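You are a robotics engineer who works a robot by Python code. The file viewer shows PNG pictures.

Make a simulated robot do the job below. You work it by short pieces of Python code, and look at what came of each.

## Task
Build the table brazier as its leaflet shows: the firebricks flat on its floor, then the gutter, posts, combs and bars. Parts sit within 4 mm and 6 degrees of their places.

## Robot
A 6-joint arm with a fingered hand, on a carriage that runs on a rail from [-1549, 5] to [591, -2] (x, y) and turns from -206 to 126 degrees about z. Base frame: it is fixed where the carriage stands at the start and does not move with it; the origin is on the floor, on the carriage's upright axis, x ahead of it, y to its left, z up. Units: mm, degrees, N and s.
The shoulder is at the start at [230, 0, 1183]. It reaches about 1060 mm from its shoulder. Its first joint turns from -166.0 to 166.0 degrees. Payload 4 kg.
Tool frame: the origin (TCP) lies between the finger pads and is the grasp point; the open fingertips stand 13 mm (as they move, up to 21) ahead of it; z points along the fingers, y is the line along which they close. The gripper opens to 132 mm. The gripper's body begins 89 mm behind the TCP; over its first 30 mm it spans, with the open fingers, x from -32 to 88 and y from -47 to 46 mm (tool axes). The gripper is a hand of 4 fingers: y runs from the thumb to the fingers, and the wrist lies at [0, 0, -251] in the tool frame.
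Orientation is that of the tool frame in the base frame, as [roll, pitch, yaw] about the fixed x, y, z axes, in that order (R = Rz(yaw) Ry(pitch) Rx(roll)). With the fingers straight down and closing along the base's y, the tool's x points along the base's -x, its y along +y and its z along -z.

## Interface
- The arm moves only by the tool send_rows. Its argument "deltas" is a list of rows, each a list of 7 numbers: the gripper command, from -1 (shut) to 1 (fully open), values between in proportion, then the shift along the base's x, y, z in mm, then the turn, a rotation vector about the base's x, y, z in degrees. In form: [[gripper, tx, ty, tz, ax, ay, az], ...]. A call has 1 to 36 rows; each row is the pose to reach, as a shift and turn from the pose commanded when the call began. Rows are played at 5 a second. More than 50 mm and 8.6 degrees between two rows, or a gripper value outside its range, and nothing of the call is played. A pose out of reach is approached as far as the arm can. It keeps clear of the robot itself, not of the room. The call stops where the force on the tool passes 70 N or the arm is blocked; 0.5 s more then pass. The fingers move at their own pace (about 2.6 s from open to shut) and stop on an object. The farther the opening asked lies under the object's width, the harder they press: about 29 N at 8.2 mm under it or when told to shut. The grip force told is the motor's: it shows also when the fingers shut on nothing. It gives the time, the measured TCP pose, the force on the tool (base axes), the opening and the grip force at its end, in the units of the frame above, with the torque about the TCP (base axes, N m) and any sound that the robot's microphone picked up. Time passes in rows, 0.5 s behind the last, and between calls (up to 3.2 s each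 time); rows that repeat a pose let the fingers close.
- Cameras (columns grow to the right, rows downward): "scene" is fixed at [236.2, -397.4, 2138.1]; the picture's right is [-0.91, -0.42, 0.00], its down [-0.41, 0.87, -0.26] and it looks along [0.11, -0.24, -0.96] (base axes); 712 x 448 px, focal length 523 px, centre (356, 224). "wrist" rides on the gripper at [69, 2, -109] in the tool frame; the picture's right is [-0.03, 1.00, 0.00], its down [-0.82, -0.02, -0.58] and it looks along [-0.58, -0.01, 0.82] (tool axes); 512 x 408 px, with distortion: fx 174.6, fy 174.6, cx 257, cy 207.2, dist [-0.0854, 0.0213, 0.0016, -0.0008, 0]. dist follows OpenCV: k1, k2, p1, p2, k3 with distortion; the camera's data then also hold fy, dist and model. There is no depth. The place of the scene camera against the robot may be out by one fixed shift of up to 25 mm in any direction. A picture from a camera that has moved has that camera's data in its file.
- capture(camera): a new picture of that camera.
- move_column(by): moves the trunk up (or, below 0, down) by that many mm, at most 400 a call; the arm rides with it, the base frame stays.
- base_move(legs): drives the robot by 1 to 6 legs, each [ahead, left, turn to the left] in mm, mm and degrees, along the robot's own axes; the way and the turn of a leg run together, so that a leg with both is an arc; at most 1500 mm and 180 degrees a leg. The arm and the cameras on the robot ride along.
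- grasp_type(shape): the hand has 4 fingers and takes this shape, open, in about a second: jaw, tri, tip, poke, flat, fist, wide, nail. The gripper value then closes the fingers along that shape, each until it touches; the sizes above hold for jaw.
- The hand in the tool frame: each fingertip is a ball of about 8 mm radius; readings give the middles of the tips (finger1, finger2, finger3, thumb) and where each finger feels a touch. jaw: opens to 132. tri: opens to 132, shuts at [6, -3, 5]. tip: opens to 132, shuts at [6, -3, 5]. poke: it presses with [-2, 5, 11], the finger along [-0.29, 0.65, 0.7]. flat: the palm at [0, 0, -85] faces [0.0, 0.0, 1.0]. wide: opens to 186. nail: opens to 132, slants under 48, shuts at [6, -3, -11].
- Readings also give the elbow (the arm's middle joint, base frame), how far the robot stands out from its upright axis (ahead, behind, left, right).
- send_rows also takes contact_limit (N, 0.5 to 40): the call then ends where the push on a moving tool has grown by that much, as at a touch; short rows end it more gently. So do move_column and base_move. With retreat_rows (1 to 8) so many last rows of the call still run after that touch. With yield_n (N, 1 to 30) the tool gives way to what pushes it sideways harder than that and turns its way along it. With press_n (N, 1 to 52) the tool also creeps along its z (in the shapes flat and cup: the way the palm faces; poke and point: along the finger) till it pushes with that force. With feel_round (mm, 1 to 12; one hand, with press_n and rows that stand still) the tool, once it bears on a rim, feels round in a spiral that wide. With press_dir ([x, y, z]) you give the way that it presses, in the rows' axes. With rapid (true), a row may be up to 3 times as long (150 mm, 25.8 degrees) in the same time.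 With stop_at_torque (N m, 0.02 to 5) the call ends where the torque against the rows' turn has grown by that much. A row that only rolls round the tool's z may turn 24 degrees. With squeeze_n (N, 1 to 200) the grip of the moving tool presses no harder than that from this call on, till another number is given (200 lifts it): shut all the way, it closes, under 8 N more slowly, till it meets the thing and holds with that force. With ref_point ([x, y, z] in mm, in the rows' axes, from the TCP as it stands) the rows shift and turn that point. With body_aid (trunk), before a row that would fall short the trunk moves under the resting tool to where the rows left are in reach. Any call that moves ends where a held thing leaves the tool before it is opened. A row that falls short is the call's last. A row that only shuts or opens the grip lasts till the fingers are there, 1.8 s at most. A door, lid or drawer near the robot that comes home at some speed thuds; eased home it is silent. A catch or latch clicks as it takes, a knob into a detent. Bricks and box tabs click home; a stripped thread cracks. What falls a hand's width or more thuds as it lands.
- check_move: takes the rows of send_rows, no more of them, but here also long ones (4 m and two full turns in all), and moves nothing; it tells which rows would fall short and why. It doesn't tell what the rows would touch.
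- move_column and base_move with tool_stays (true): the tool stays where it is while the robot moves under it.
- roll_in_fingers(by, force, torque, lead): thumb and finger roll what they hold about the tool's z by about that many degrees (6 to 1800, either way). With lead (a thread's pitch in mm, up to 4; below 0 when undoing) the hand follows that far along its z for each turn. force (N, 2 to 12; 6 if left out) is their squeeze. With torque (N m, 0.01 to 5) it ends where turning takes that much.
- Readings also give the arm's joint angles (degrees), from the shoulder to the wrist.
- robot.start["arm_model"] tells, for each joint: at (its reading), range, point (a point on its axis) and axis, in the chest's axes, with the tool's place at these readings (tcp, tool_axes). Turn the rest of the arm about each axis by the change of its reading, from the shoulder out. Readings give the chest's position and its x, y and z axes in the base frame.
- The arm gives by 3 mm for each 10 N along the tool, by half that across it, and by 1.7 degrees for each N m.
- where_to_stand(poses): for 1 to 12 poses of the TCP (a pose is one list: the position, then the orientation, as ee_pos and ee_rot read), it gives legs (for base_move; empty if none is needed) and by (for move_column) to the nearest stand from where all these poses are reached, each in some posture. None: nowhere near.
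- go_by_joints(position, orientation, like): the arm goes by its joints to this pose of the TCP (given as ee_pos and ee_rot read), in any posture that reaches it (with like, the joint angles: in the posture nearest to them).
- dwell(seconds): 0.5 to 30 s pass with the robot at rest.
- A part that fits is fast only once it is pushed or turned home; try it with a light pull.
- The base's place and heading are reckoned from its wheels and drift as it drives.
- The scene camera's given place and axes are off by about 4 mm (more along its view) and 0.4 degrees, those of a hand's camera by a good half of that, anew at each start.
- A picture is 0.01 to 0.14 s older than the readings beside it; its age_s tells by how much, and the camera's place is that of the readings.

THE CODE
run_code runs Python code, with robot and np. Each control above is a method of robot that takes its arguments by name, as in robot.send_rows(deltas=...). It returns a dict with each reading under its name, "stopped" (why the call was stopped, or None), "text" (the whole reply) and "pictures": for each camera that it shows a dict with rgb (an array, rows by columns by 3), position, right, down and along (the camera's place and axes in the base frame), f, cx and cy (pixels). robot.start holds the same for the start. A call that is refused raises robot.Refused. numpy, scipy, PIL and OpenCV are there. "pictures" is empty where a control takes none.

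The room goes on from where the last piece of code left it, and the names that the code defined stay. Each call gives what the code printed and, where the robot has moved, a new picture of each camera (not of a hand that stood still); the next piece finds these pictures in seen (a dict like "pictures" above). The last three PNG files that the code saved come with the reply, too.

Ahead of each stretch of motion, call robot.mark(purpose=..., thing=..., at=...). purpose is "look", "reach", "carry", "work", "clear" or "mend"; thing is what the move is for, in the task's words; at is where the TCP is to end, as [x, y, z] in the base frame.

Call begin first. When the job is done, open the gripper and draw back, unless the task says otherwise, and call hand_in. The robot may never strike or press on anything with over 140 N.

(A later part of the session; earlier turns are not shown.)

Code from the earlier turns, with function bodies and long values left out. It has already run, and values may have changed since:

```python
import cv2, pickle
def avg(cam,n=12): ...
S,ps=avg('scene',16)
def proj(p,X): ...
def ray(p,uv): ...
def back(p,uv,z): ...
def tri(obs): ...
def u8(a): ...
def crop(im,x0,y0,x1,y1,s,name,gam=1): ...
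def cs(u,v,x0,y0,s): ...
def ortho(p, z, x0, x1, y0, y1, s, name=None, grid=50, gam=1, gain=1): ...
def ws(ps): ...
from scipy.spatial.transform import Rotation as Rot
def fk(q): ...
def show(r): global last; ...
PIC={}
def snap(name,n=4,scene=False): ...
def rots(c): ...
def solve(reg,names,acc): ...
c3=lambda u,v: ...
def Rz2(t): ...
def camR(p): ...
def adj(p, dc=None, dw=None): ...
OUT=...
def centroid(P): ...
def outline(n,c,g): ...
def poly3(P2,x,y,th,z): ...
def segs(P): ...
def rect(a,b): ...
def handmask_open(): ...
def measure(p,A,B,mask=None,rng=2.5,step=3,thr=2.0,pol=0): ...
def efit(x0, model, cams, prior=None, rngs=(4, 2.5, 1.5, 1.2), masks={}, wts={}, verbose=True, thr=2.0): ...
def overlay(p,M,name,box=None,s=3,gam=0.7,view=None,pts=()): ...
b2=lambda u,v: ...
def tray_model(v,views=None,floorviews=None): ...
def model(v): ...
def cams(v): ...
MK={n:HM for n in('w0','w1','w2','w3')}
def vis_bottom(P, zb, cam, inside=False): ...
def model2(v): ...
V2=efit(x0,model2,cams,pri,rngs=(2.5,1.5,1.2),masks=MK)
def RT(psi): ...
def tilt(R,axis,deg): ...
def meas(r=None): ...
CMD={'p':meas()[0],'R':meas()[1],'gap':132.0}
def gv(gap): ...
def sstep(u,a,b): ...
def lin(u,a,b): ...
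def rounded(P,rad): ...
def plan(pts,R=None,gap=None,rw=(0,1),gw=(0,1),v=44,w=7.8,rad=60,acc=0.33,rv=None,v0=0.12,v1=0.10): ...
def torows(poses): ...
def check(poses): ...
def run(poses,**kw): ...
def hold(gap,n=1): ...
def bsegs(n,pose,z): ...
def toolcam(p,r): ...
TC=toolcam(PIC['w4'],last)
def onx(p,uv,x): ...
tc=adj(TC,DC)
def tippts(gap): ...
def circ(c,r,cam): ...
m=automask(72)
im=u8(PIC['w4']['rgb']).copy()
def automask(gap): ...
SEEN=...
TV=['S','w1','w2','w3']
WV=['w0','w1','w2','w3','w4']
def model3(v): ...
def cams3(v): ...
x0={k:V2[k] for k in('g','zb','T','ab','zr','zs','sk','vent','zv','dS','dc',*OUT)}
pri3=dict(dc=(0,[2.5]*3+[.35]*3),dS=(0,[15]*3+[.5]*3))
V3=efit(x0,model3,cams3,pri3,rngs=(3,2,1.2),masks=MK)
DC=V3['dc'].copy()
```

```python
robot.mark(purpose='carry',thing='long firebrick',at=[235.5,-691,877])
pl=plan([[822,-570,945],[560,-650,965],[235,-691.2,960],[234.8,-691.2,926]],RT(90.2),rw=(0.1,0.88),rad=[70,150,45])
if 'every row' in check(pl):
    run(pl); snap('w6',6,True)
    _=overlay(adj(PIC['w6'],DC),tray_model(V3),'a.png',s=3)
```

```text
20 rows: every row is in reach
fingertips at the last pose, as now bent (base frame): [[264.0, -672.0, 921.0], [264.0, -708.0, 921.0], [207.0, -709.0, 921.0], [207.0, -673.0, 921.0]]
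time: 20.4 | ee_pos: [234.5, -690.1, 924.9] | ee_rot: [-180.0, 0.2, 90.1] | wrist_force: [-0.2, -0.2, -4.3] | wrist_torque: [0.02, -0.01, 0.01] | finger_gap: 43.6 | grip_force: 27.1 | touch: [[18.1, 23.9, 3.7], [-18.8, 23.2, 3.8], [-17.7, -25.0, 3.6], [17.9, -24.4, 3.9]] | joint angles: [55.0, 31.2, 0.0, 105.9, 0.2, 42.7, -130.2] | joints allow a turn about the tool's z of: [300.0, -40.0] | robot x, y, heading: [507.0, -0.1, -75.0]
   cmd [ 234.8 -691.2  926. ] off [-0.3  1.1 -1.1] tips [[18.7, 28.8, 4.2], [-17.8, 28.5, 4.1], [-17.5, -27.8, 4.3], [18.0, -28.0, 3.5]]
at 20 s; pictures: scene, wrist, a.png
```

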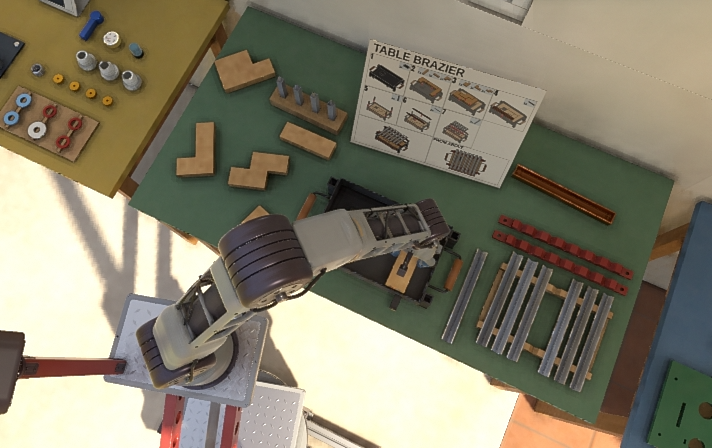

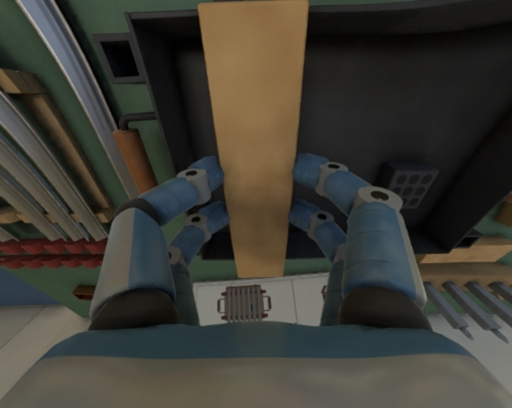

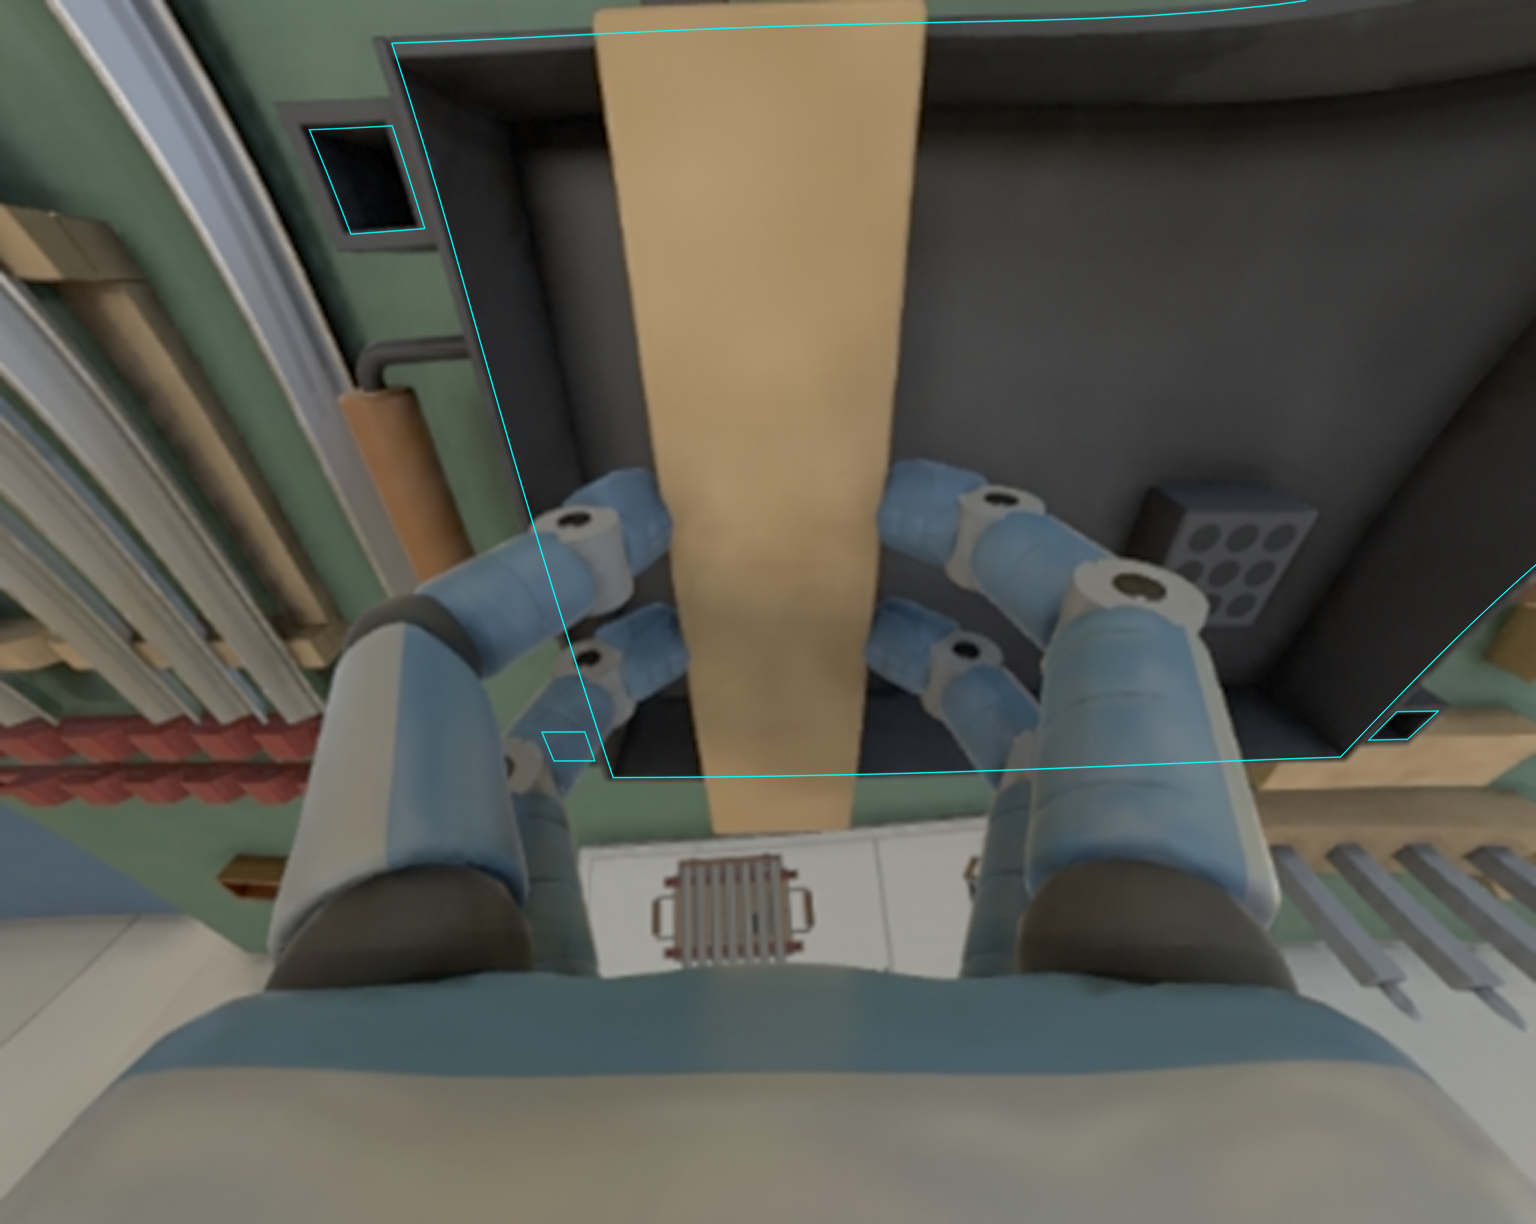

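```python
def polymask(p,P,grow=3):
    m=np.zeros(p['rgb'].shape[:2],np.uint8)
    X=np.concatenate([A+(B-A)*np.linspace(0,1,15)[:,None] for A,B in segs(P)])
    cv2.fillPoly(m,[np.int32(np.clip(proj(p,X),-800,1300))],1)
    return cv2.dilate(m,np.ones((2*grow+1,2*grow+1),np.uint8)) if grow else m
def tray_model(v,views=None,inner=None):
    M=[]; x,y,th=v['T']; a,b=v['ab']; zr=v['zr']
    Po=segs(poly3(rect(a,b),x,y,th,zr)); Pi=segs(poly3(rect(a-v.get('t',3),b-v.get('t',3)),x,y,th,zr))
    M+=[Po[0]+(views,),Po[2]+(views,)]
    M+=[s+(inner,) for s in (Po[1],Po[3],Pi[1],Pi[2],Pi[3])]
    for sx in(-1,1):
        for sy in(-1,1):
            c=np.array([sx*v['sk'][0],sy*v['sk'][1]])
            M+=[s+(views,) for s in segs(poly3(rect(v['sk'][2],v['sk'][2])+c,x,y,th,zr))]
    return M
def vent_model(v,views=None): return [s+(views,) for s in segs(poly3(rect(v['vent'][2],v['vent'][2])+v['vent'][:2],*v['T'],v['zv']))]
def model3(v):
    M=[]
    for n in OUT: M+=[s+(SEEN[n],) for s in segs(poly3(outline(n,50,v['g']),*v[n],v['zb']))]
    return M+tray_model(v,TV,[n for n in TV if n not in('S','w1')])+vent_model(v,TV)
c6=adj(PIC['w6'],DC)
MK['w6']=automask(44)|polymask(c6,poly3(outline('I4',50,1.2),234.5,-690,0,928),4)
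MK['w5']=automask(44)
TV=['S','w1','w2','w3','w6']; WV=['w0','w1','w2','w3','w4','w5','w6']; SEEN['L'].append('w5'); SEEN['S'].append('w5')
x0=dict(V3,ab=[154,104],t=3.,dw5=np.zeros(6),dw6=np.zeros(6)); x0.pop('zs')
for n in('w5','w6'): pri3['d'+n]=(0,[.7,.7,.7,.15,.15,.15])
V4=efit(x0,model3,cams3,pri3,rngs=(3,1.5,1.0),masks=MK)
DC=V4['dc'].copy(); C=cams3(V4)
def brick6(n,q,g=1.17):
    O=outline(n,50,g); P=np.c_[O,np.zeros(len(O))]
    return Rot.from_euler('xyz',[q[3],q[4],q[5]],degrees=True).apply(P)+q[:3]
def fit_held(n,cam,q0,gap,rngs=(4,2,1.2)):
    v=efit(dict(q=np.array(q0,float)),lambda v:segs(brick6(n,v['q'])),lambda v:{'c':cam},dict(q=(q0,[5,5,3,2,2,3])),rngs=rngs,masks={'c':automask(gap)})
    return v['q']
q=fit_held('I4',C['w6'],[234.5,-690,928,0,0,0],44)
_=overlay(C['w6'],tray_model(V4)+vent_model(V4)+segs(brick6('I4',q)),'a.png',s=3)
```

```text
{'S': (449, 0.11), 'w0': (187, 0.1), 'w1': (87, 0.11), 'w2': (466, 0.1), 'w3': (560, 0.1), 'w4': (231, 0.1), 'w5': (78, 0.11), 'w6': (166, 0.18)}
  g 1.18
  zb 844.93
  T [319.04, -690.0, -0.14]
  ab [152.68, 103.31]
  zr 902.77
  sk [165.88, 84.43, 8.29]
  vent [74.33, -25.45, 23.58]
  zv 880.53
  dS [7.68, 3.12, 10.79, 0.19, 0.12, -0.13]
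  dc [0.05, 1.93, 1.74, -0.18, -0.01, 0.08]
  I4 [826.86, -561.83, -89.57]
  I3 [609.05, -873.4, -0.0]
  V [621.13, -587.19, 71.94]
  P [872.47, -986.74, -43.4]
  L [855.95, -718.57, 118.45]
  S [689.36, -740.14, 17.57]
  dw0 [0.04, 0.4, 0.03, 0.01, -0.0, -0.0]
  dw1 [1.31, -0.18, 0.23, -0.04, -0.0, -0.05]
  dw2 [-0.09, -0.4, -0.56, -0.01, 0.12, -0.13]
  dw3 [-0.33, -0.12, 0.76, -0.01, -0.03, -0.05]
  dw4 [0.3, 0.08, -0.4, 0.02, -0.05, -0.01]
  t 2.38
  dw5 [-0.19, 0.06, 0.49, 0.02, 0.06, 0.08]
  dw6 [0.14, -0.01, -0.58, -0.01, -0.05, 0.02]
{'c': (77, 0.12)}
  q [233.98, -690.2, 928.34, -0.32, -0.13, -0.06]
at 20 s; pictures: a.png
```

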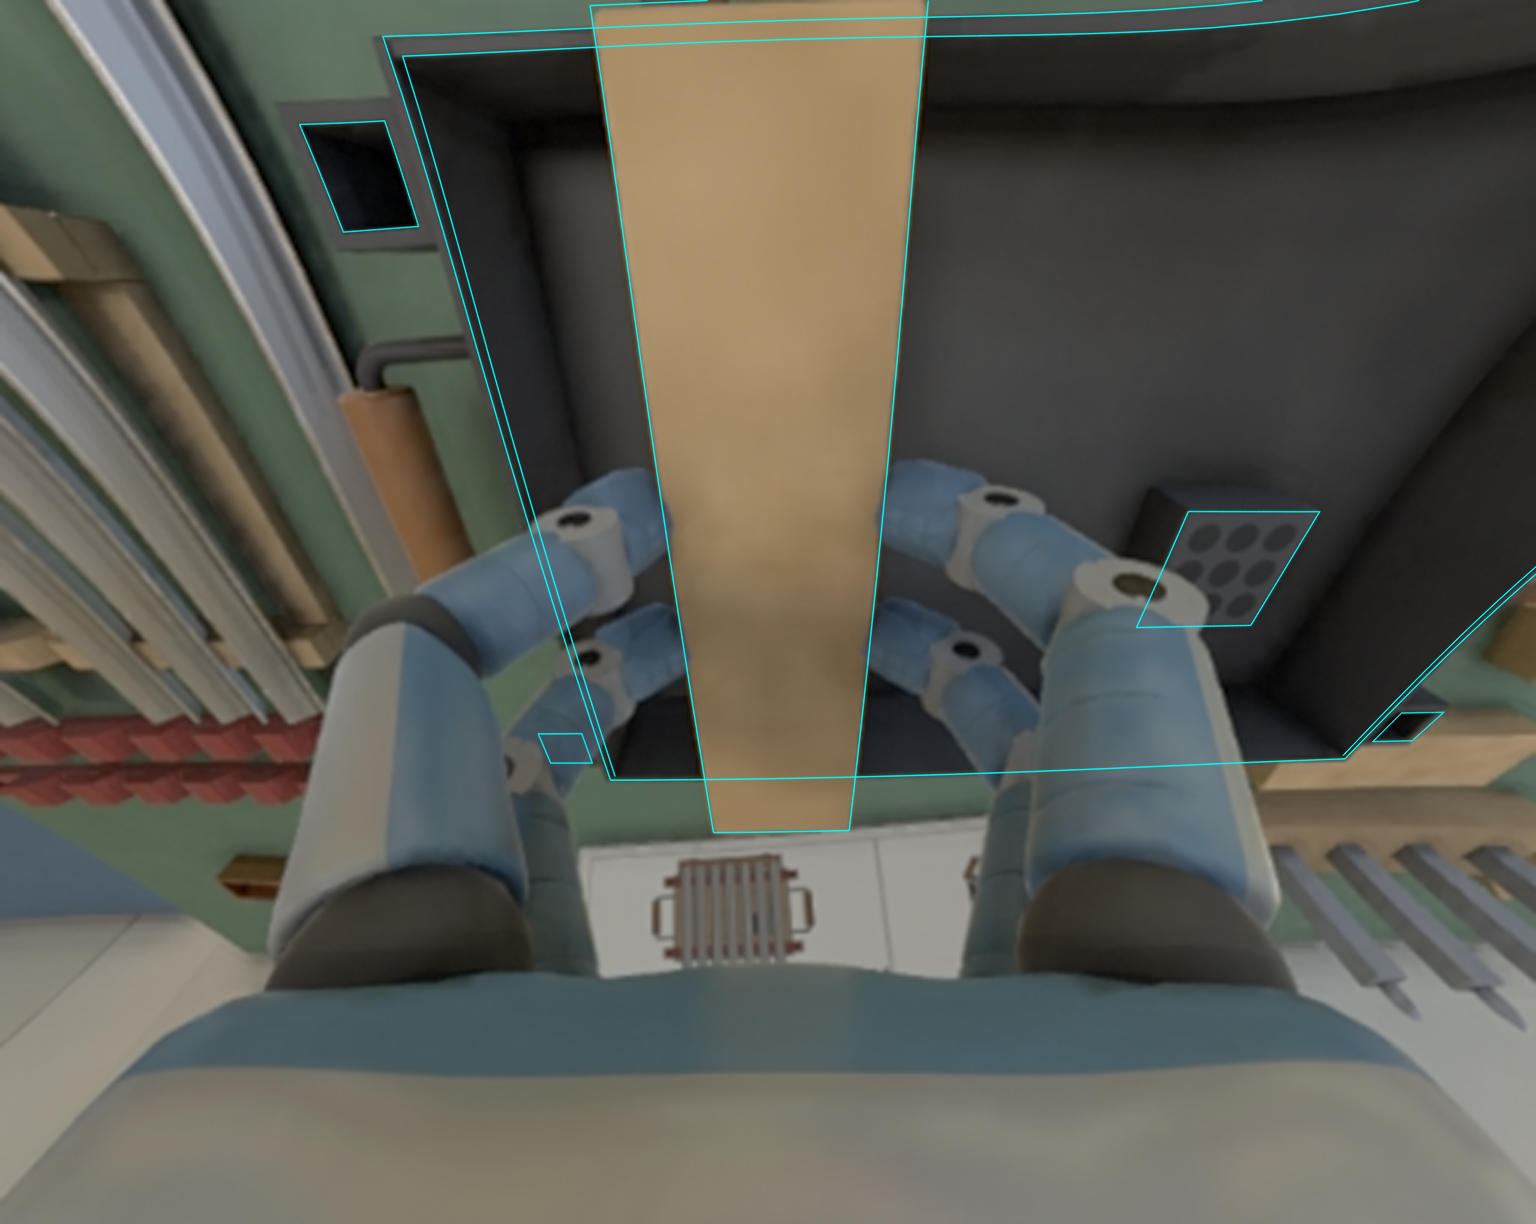

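```python
def fixv(v): return dict(v,ab=np.array([150,100])+v['e']+v['t'],vent=np.array([75,-25,v['vh']]))
def model4(v): return model3(fixv(v))
res={}
for e0,zr0 in((1.0,902),(0.5,903),(1.5,901)):
    x0=dict(V4,e=e0,t=3.,vh=23.6,zr=float(zr0),T=[318.6,-690.3,-0.1]); x0.pop('ab'); x0.pop('vent')
    v=efit(x0,model4,cams3,dict(pri3,t=(3,0.05)),rngs=(1.5,1.0,0.8),masks=MK,verbose=False)
    print({k:np.round(v[k],2).tolist() for k in('e','t','T','zr','zv','sk','dc','dw6','zb')}); res[e0]=v
V5=fixv(res[1.0]); C=cams3(V5); DC=V5['dc'].copy()
q=fit_held('I4',C['w6'],[234.5,-690,928,0,0,0],44)
_=overlay(C['w6'],tray_model(V5)+vent_model(V5)+segs(brick6('I4',q)),'a.png',(80,0,512,290),s=4,gam=0.5)
```

```text
{'e': 0.71, 't': 2.9, 'T': [318.17, -689.23, -0.17], 'zr': 903.12, 'zv': 881.5, 'sk': [164.57, 84.34, 8.31], 'dc': [0.52, 1.46, 1.34, -0.18, -0.05, 0.07], 'dw6': [0.57, -0.04, -0.16, 0.02, 0.0, -0.0], 'zb': 845.02}
{'e': 0.68, 't': 2.9, 'T': [318.13, -689.2, -0.17], 'zr': 903.33, 'zv': 881.25, 'sk': [164.51, 84.35, 8.3], 'dc': [0.6, 1.36, 1.27, -0.19, -0.06, 0.05], 'dw6': [0.67, -0.01, -0.23, -0.0, 0.09, -0.01], 'zb': 845.06}
{'e': 0.71, 't': 2.9, 'T': [318.19, -689.26, -0.17], 'zr': 903.11, 'zv': 881.55, 'sk': [164.57, 84.33, 8.3], 'dc': [0.52, 1.48, 1.35, -0.18, -0.05, 0.07], 'dw6': [0.56, -0.03, -0.16, 0.02, -0.01, -0.01], 'zb': 845.01}
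{'c': (76, 0.15)}
  q [234.75, -689.21, 928.78, -0.3, 0.41, -0.1]
at 20 s; pictures: a.png
```

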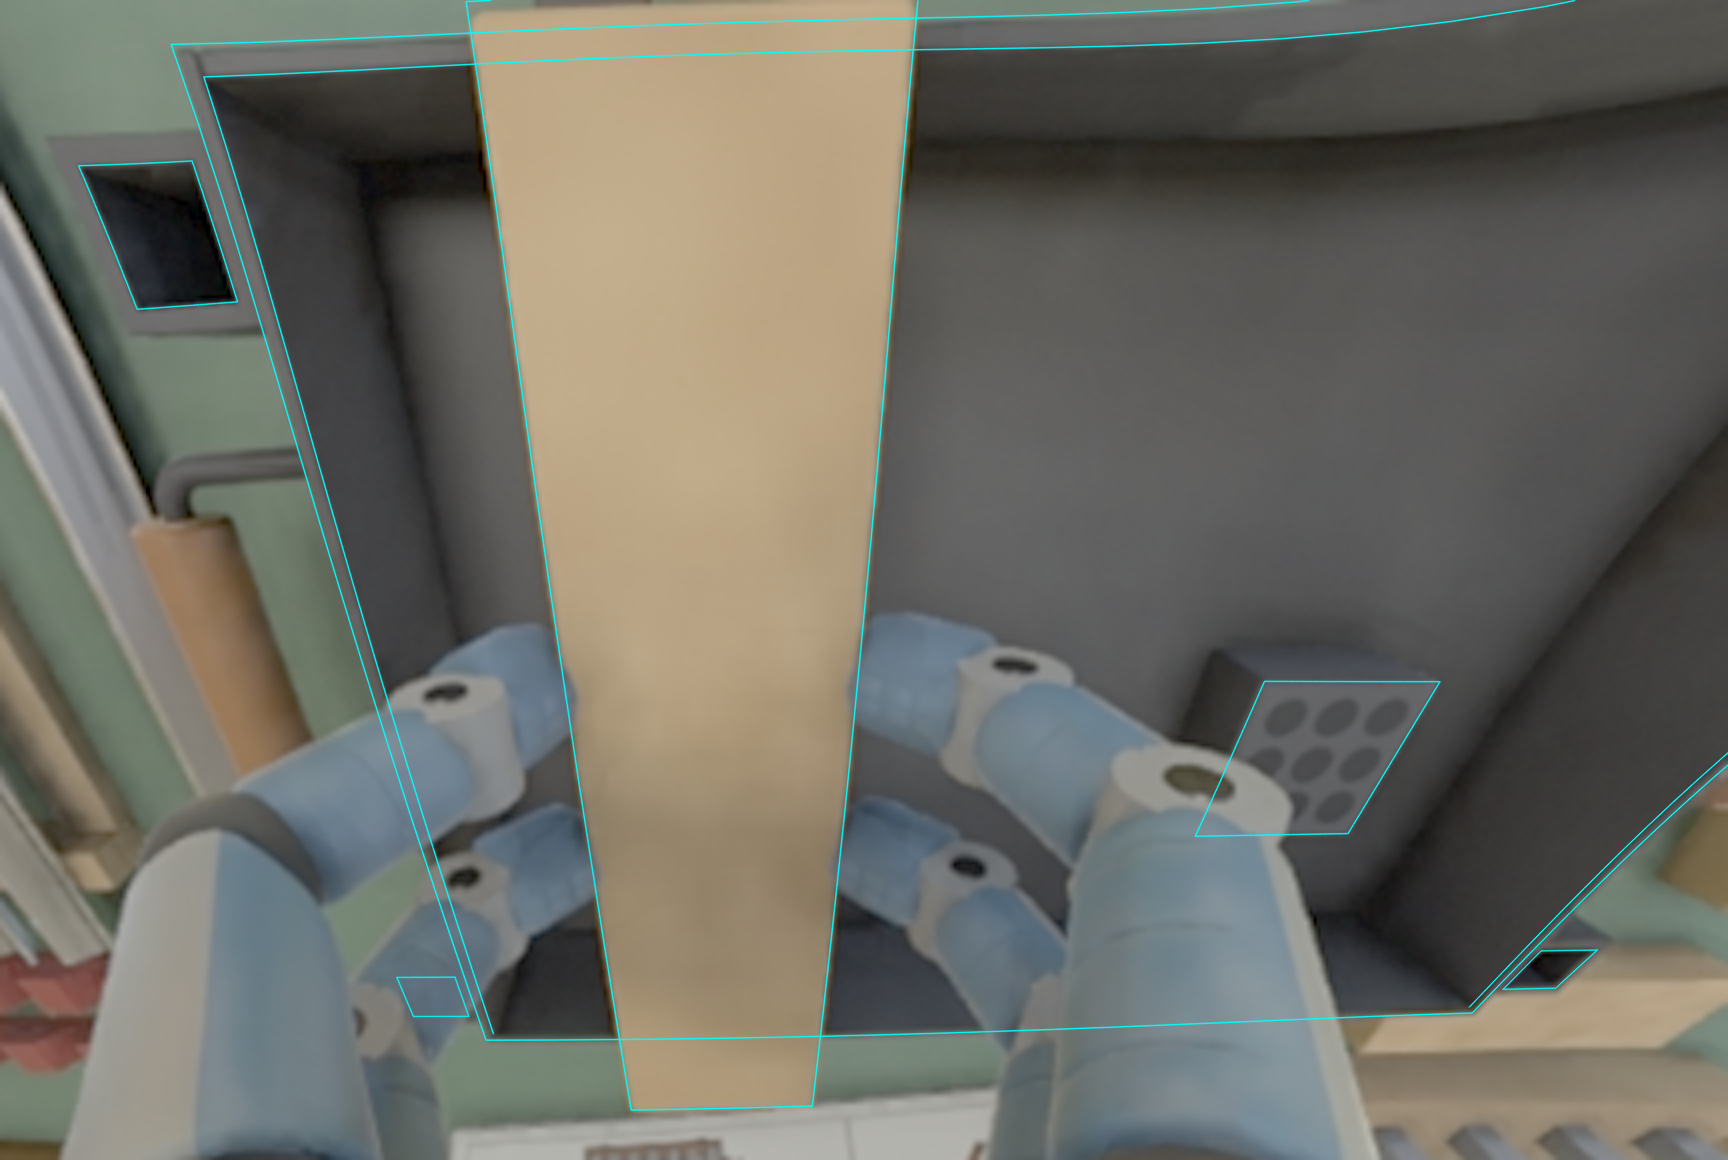

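```python
def down(z,dx=0,dy=0,lim=4,step=5,R=None,**kw):
    p0=CMD['p'].copy(); n=int(np.ceil((p0[2]-z)/step)); ps=[]
    rv=((R or CMD['R'])*CMD['R'].inv()).as_rotvec()
    for i in range(1,n+1):
        f=min(1,i/min(2,n)); ps.append((np.array([p0[0]+dx*f,p0[1]+dy*f,p0[2]+(z-p0[2])*i/n]),Rot.from_rotvec(rv*f)*CMD['R'],CMD['gap']))
    return run(ps,contact_limit=lim,**kw)
r=down(873,dy=0.4,lim=4)
print(r['text']); snap('w7',4)
```

```text
time: 23.4 | ee_pos: [235.3, -689.6, 875.4] | ee_rot: [179.9, 0.2, 90.1] | wrist_force: [-0.3, -0.7, -3.0] | wrist_torque: [0.05, -0.08, 0.02] | finger_gap: 43.6 | grip_force: 26.5 | touch: [[17.6, 24.4, 3.3], [-18.1, 24.2, 4.2], [-17.6, -23.3, 4.9], [17.4, -24.7, 4.1]] | joint angles: [55.0, 35.9, 0.0, 107.1, 0.3, 37.0, -130.3] | joints allow a turn about the tool's z of: [300.0, -40.0] | robot x, y, heading: [507.0, -0.1, -75.0] | stopped in row 11: the force on the tool changed by as much as was asked; the commanded pose now lies on the row's line, as far along as the tool got
time: 23.4
ee_pos: [235.3, -689.6, 875.4]
ee_rot: [179.9, 0.2, 90.1]
wrist_force: [-0.3, -0.7, -3.0]
wrist_torque: [0.05, -0.08, 0.02]
finger_gap: 43.6
grip_force: 26.5
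shape: jaw
fingertips: [[18.7, 28.8, 4.2], [-17.8, 28.5, 4.1], [-17.5, -27.8, 4.3], [18.0, -28.0, 3.5]]
touch: [[17.6, 24.4, 3.3], [-18.1, 24.2, 4.2], [-17.6, -23.3, 4.9], [17.4, -24.7, 4.1]]
joint angles: [55.0, 35.9, 0.0, 107.1, 0.3, 37.0, -130.3]
elbow: [399.9, -490.6, 1404.2]
joints allow a turn about the tool's z of: [300.0, -40.0]
trunk travel left (down, up): [-399.0, 229.0]
robot x, y, heading: [507.0, -0.1, -75.0]
stands out: [655.0, 723.0, 336.0, 2242.0]
chest position: [579.9, -276.4, 1083.0]
chest axes: [[0.2581, -0.9661, 0.0], [0.9661, 0.2581, 0.0], [0.0, -0.0001, 1.0]]
stopped in row 11: the force on the tool changed by as much as was asked; the commanded pose now lies on the row's line, as far along as the tool got
at 23 s; pictures: scene, wrist
```

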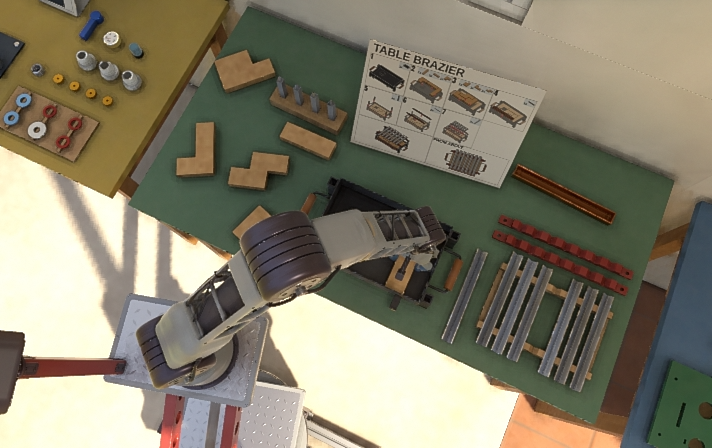

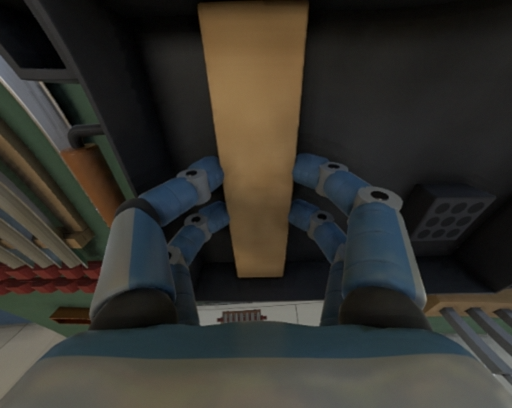

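```python
CMD['p']=np.array([234.8,-690.8,876.0]); CMD['R']=RT(90.2)
OFF=np.array([0.3,0.9,-0.5])
def run(poses,**kw):
    while poses:
        part,poses=poses[:36],poses[36:]
        start=(CMD['p'].copy(),CMD['R'],CMD['gap'])
        r=show(robot.send_rows(deltas=torows(part),**kw))
        if r['stopped']:
            m=meas(r)[0]-OFF; best=None; seq=[start]+part
            for (a,Ra,ga),(b,Rb,gb) in zip(seq[:-1],seq[1:]):
                t=np.clip((m-a)@(b-a)/max((b-a)@(b-a),1e-9),0,1); d=np.linalg.norm(a+t*(b-a)-m)
                if best is None or d<=best[0]: best=(d,a+t*(b-a),Rot.from_rotvec((Rb*Ra.inv()).as_rotvec()*t)*Ra,gb)
            CMD['p'],CMD['R'],CMD['gap']=best[1:]; print('   cmd',CMD['p'],'gap',CMD['gap']); return r
        CMD['p'],CMD['R'],CMD['gap']=part[-1]
    print('   cmd',CMD['p'],'off',meas(r)[0]-CMD['p'],'tips',r['fingertips'])
    return r
def locate(name,M,mask,rngs=(3,1.5,1.0),sd=(1,.2)):
    v=efit(dict(d=np.zeros(6)),lambda v:M,lambda v:{'c':adj(PIC[name],DC,v['d'])},dict(d=(0,[sd[0]]*3+[sd[1]]*3)),rngs=rngs,masks={'c':mask})
    return adj(PIC[name],DC,v['d'])
TM=tray_model(V5)+vent_model(V5)
c7=locate('w7',TM,automask(44)|polymask(adj(PIC['w7'],DC),brick6('I4',[235,-690,879,0,0,0]),4))
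q=fit_held('I4',c7,[235,-689.5,879,0,0,0],44)
_=overlay(c7,TM+segs(brick6('I4',q)),'a.png',(0,0,512,320),s=3,gam=0.5)
def ballpose(R0,side,ball,phi,gap):
    # pose of the hand whose pushing fingertips (tool y side) lie at ball, tipped by phi so that the other pair rises
    d=-side*R0.apply([0,1,0]); d[2]=0; d/=np.linalg.norm(d)
    R=tilt(R0,np.cross(d,[0,0,1]),phi)
    return (np.array(ball,float)-R.apply([0,side*(gap/2+8),5]),R,gap)
def slide_rows(R0,side,ball0,dist,gap0,phi0,gap1,phi1,n0=3,n1=8,dz=0):
    d=-side*R0.apply([0,1,0]); d[2]=0; d/=np.linalg.norm(d); ps=[]
    for i in range(1,n0+1): ps.append(ballpose(R0,side,ball0+np.array([0,0,dz*i/n0]),phi0*i/n0,gap0))
    for i in range(1,n1+1):
        f=i/n1; f=0.6*f+0.4*(1-(1-f)**2); g=gap0+(gap1-gap0)*f
        h=(gap0+16)*np.sin(np.radians(phi0))*(1-f)+f*(gap1+16)*np.sin(np.radians(phi1))
        ps.append(ballpose(R0,side,ball0+d*dist*f+[0,0,dz],np.degrees(np.arcsin(h/(g+16))),g))
    return ps
ball0=CMD['p']+[34.5,0,-5]
sl=slide_rows(RT(90.0),1,ball0,44.5,53,16,22,28)
for p,R,g in sl: print(p,R.as_euler('xyz',degrees=True),round(g),p+R.apply([0,g/2+8,5]),p+R.apply([0,-g/2-8,5]))
t=check(hold(53,1)+sl)
```

```text
{'c': (143, 0.1)}
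  d [-1.14, -0.34, -0.35, 0.15, 0.1, 0.01]
{'c': (76, 0.09)}
  q [234.44, -688.88, 879.32, 0.0, -0.18, -0.13]
[ 235.41 -690.8   879.19] [-174.67    0.     90.  ] 53 [ 269.3 -690.8  871. ] [ 200.6  -690.8   877.41]
[ 236.32 -690.8   882.3 ] [-169.33    0.     90.  ] 53 [ 269.3 -690.8  871. ] [ 201.49 -690.8   883.77]
[ 237.51 -690.8   885.32] [-164.   -0.   90.] 53 [ 269.3 -690.8  871. ] [ 202.97 -690.8   890.02]
[ 232.8  -690.8   885.19] [-162.83    0.     90.  ] 48 [ 261.79 -690.8   871.  ] [ 200.86 -690.8   889.82]
[ 228.47 -690.8   885.06] [-161.56    0.     90.  ] 43 [ 254.84 -690.8   871.  ] [ 198.94 -690.8   889.64]
[ 224.51 -690.8   884.94] [-160.18   -0.     90.  ] 38 [ 248.44 -690.8   871.  ] [ 197.2  -690.8   889.47]
[ 220.94 -690.8   884.81] [-158.7    0.    90. ] 34 [ 242.6 -690.8  871. ] [ 195.64 -690.8   889.31]
[ 217.74 -690.8   884.69] [-157.11    0.     90.  ] 31 [ 237.32 -690.8   871.  ] [ 194.28 -690.8   889.17]
[ 214.92 -690.8   884.57] [-155.44   -0.     90.  ] 27 [ 232.59 -690.8   871.  ] [ 193.09 -690.8   889.05]
[ 212.46 -690.8   884.45] [-153.73    0.     90.  ] 25 [ 228.42 -690.8   871.  ] [ 192.08 -690.8   888.94]
[ 210.37 -690.8   884.33] [-152.    0.   90.] 22 [ 224.8 -690.8  871. ] [ 191.25 -690.8   888.84]
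12 rows: every row is in reach
fingertips at the last pose, as now bent (base frame): [[234.0, -672.0, 866.0], [234.0, -708.0, 866.0], [184.0, -708.0, 893.0], [184.0, -672.0, 893.0]]
at 23 s; pictures: scene, wrist, a.png
```

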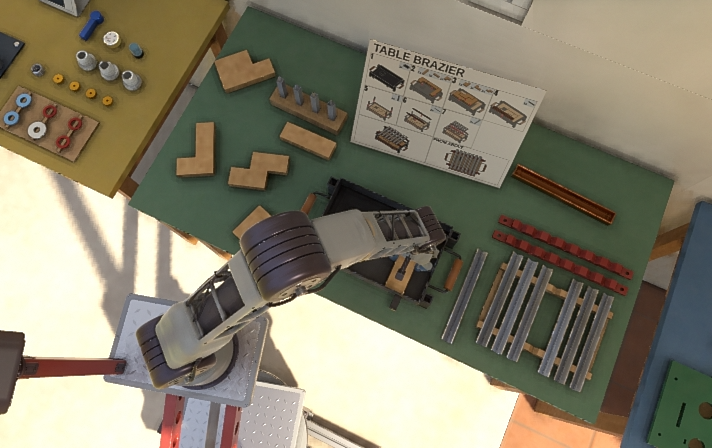

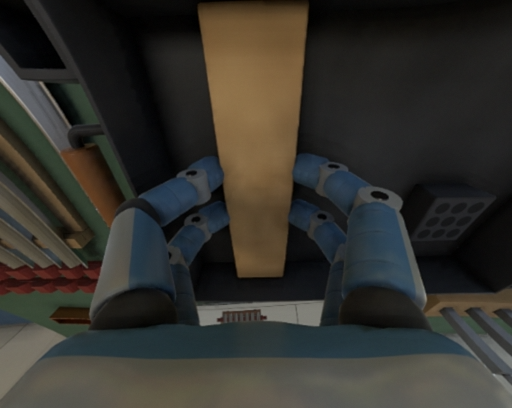

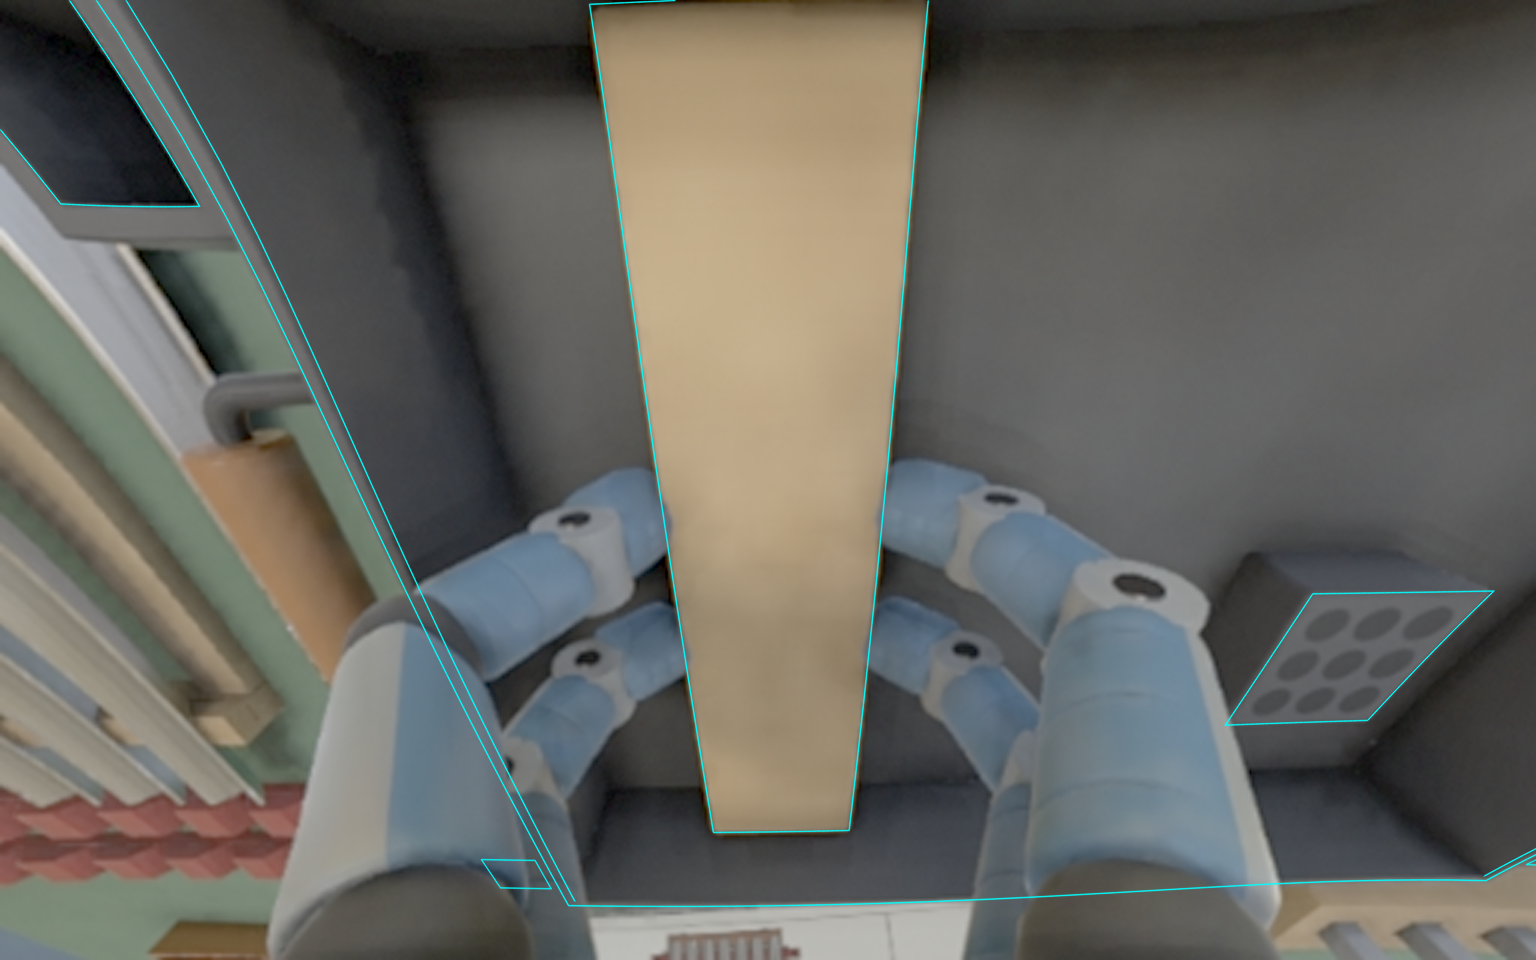

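```python
robot.mark(purpose='work',thing='long firebrick',at=[210,-691,885])
sl=slide_rows(RT(90.0),1,ball0,45.3,53,17.5,22,30,dz=0.5)
r=run(hold(53,1)+sl,contact_limit=14)
snap('w8',4)
c8=locate('w8',TM,automask(22)|polymask(adj(PIC['w8'],DC),brick6('I4',[192.5,-689,879,0,0,0]),4))
q=fit_held('I4',c8,[192.5,-689,879.3,0,0,0],22)
_=overlay(c8,TM+segs(brick6('I4',q)),'a.png',(0,0,512,320),s=3,gam=0.5)
```

```text
time: 26.8 | ee_pos: [214.0, -691.2, 894.7] | ee_rot: [-154.4, 0.3, 90.3] | wrist_force: [-4.2, 0.6, 12.7] | wrist_torque: [0.04, 0.01, 0.04] | finger_gap: 23.7 | grip_force: 0.1 | touch: [[19.3, 14.0, 13.0], [-16.6, 14.5, 13.2], -, -] | joint angles: [46.9, 32.1, 0.0, 116.7, -53.7, 26.9, -74.3] | joints allow a turn about the tool's z of: [240.0, -100.0] | robot x, y, heading: [506.9, -0.1, -75.1] | stopped in row 11: the force on the tool changed by as much as was asked; the commanded pose now lies on the row's line, as far along as the tool got
   cmd [ 214.29 -690.8   885.61] gap 24.518749999999997
{'c': (108, 0.2)}
  d [-0.64, 0.37, 0.0, -0.19, 0.13, -0.11]
{'c': (53, 0.17)}
  q [191.45, -689.96, 879.56, 0.1, 0.51, -0.11]
at 27 s; pictures: scene, wrist, a.png
```

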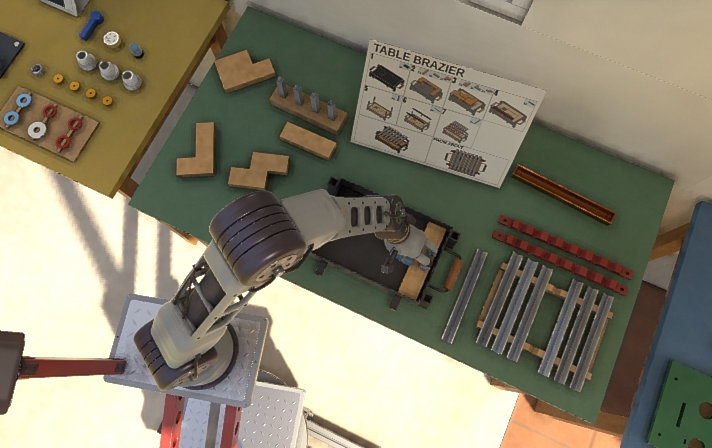

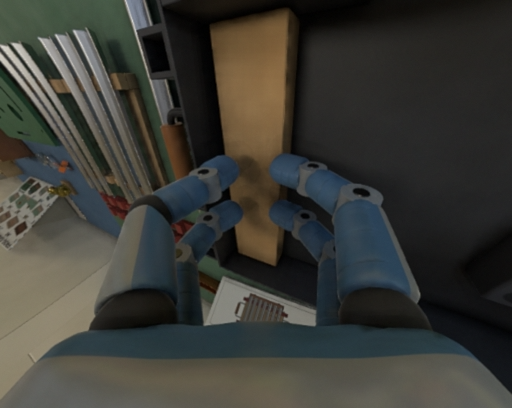

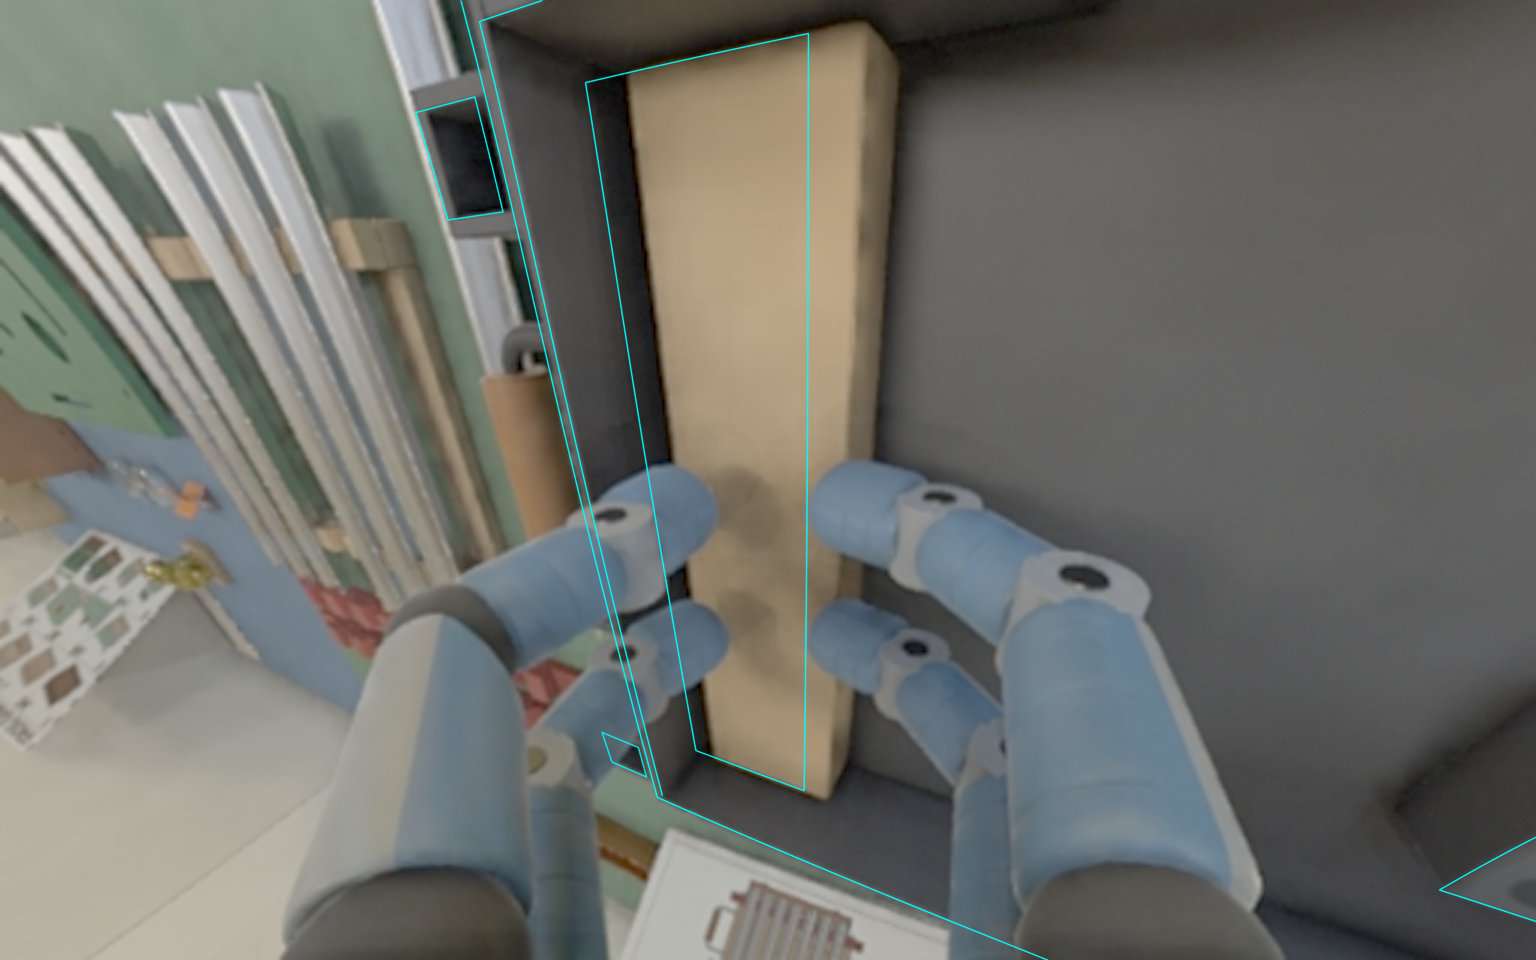

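```python
print(last['text'])
P,R=meas()
for t in last['fingertips']: print(P+R.apply(t))
c8=adj(PIC['w8'],DC)
for uv in[(630,73),(865,20),(825,797),(712,757)]: print(back(c8,c3(*uv),879.3))
for uv in[(900,70),(848,762)]: print(back(c8,c3(*uv),859.3))
q=fit_held('I4',c8,[203.5,-689.5,879.3,0,0,0],22)
_=overlay(c8,TM+segs(brick6('I4',q))+sum([circ(P+R.apply(t),8,c8) for t in last['fingertips']],[]),'a.png',(100,0,400,300),s=4,gam=0.6)
SA=adj(avg('scene',6)[0],None,V5['dS'])
_=overlay(SA,TM+segs(brick6('I4',q)),'b.png',(360,190,480,320),s=9,gam=0.6)
```

```text
time: 26.8
ee_pos: [214.0, -691.2, 894.7]
ee_rot: [-154.4, 0.3, 90.3]
wrist_force: [-4.2, 0.6, 12.7]
wrist_torque: [0.04, 0.01, 0.04]
finger_gap: 23.7
grip_force: 0.1
shape: jaw
fingertips: [[18.0, 15.9, 4.1], [-17.7, 15.5, 4.3], [-17.8, -19.6, 5.6], [18.1, -20.0, 4.6]]
touch: [[19.3, 14.0, 13.0], [-16.6, 14.5, 13.2], -, -]
joint angles: [46.9, 32.1, 0.0, 116.7, -53.7, 26.9, -74.3]
elbow: [444.7, -497.1, 1416.4]
joints allow a turn about the tool's z of: [240.0, -100.0]
trunk travel left (down, up): [-399.0, 229.0]
robot x, y, heading: [506.9, -0.1, -75.1]
stands out: [667.0, 722.0, 336.0, 2242.0]
chest position: [579.8, -276.1, 1083.2]
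chest axes: [[0.2577, -0.9662, 0.0003], [0.9662, 0.2577, -0.0001], [0.0, 0.0003, 1.0]]
stopped in row 11: the force on the tool changed by as much as was asked; the commanded pose now lies on the row's line, as far along as the tool got
[ 226.47 -673.19  884.04]
[ 226.21 -708.89  884.22]
[ 194.   -709.09  898.21]
[ 193.88 -673.18  899.1 ]
[ 179.5  -591.32  879.3 ]
[ 225.89 -591.08  879.3 ]
[ 225.12 -787.13  879.3 ]
[ 176.84 -788.65  879.3 ]
[ 226.7  -592.84  859.3 ]
[ 227.12 -788.72  859.3 ]
{'c': (94, 0.1)}
  q [201.94, -689.74, 878.67, -0.14, 0.14, -0.06]
at 27 s; pictures: a.png, b.png
```

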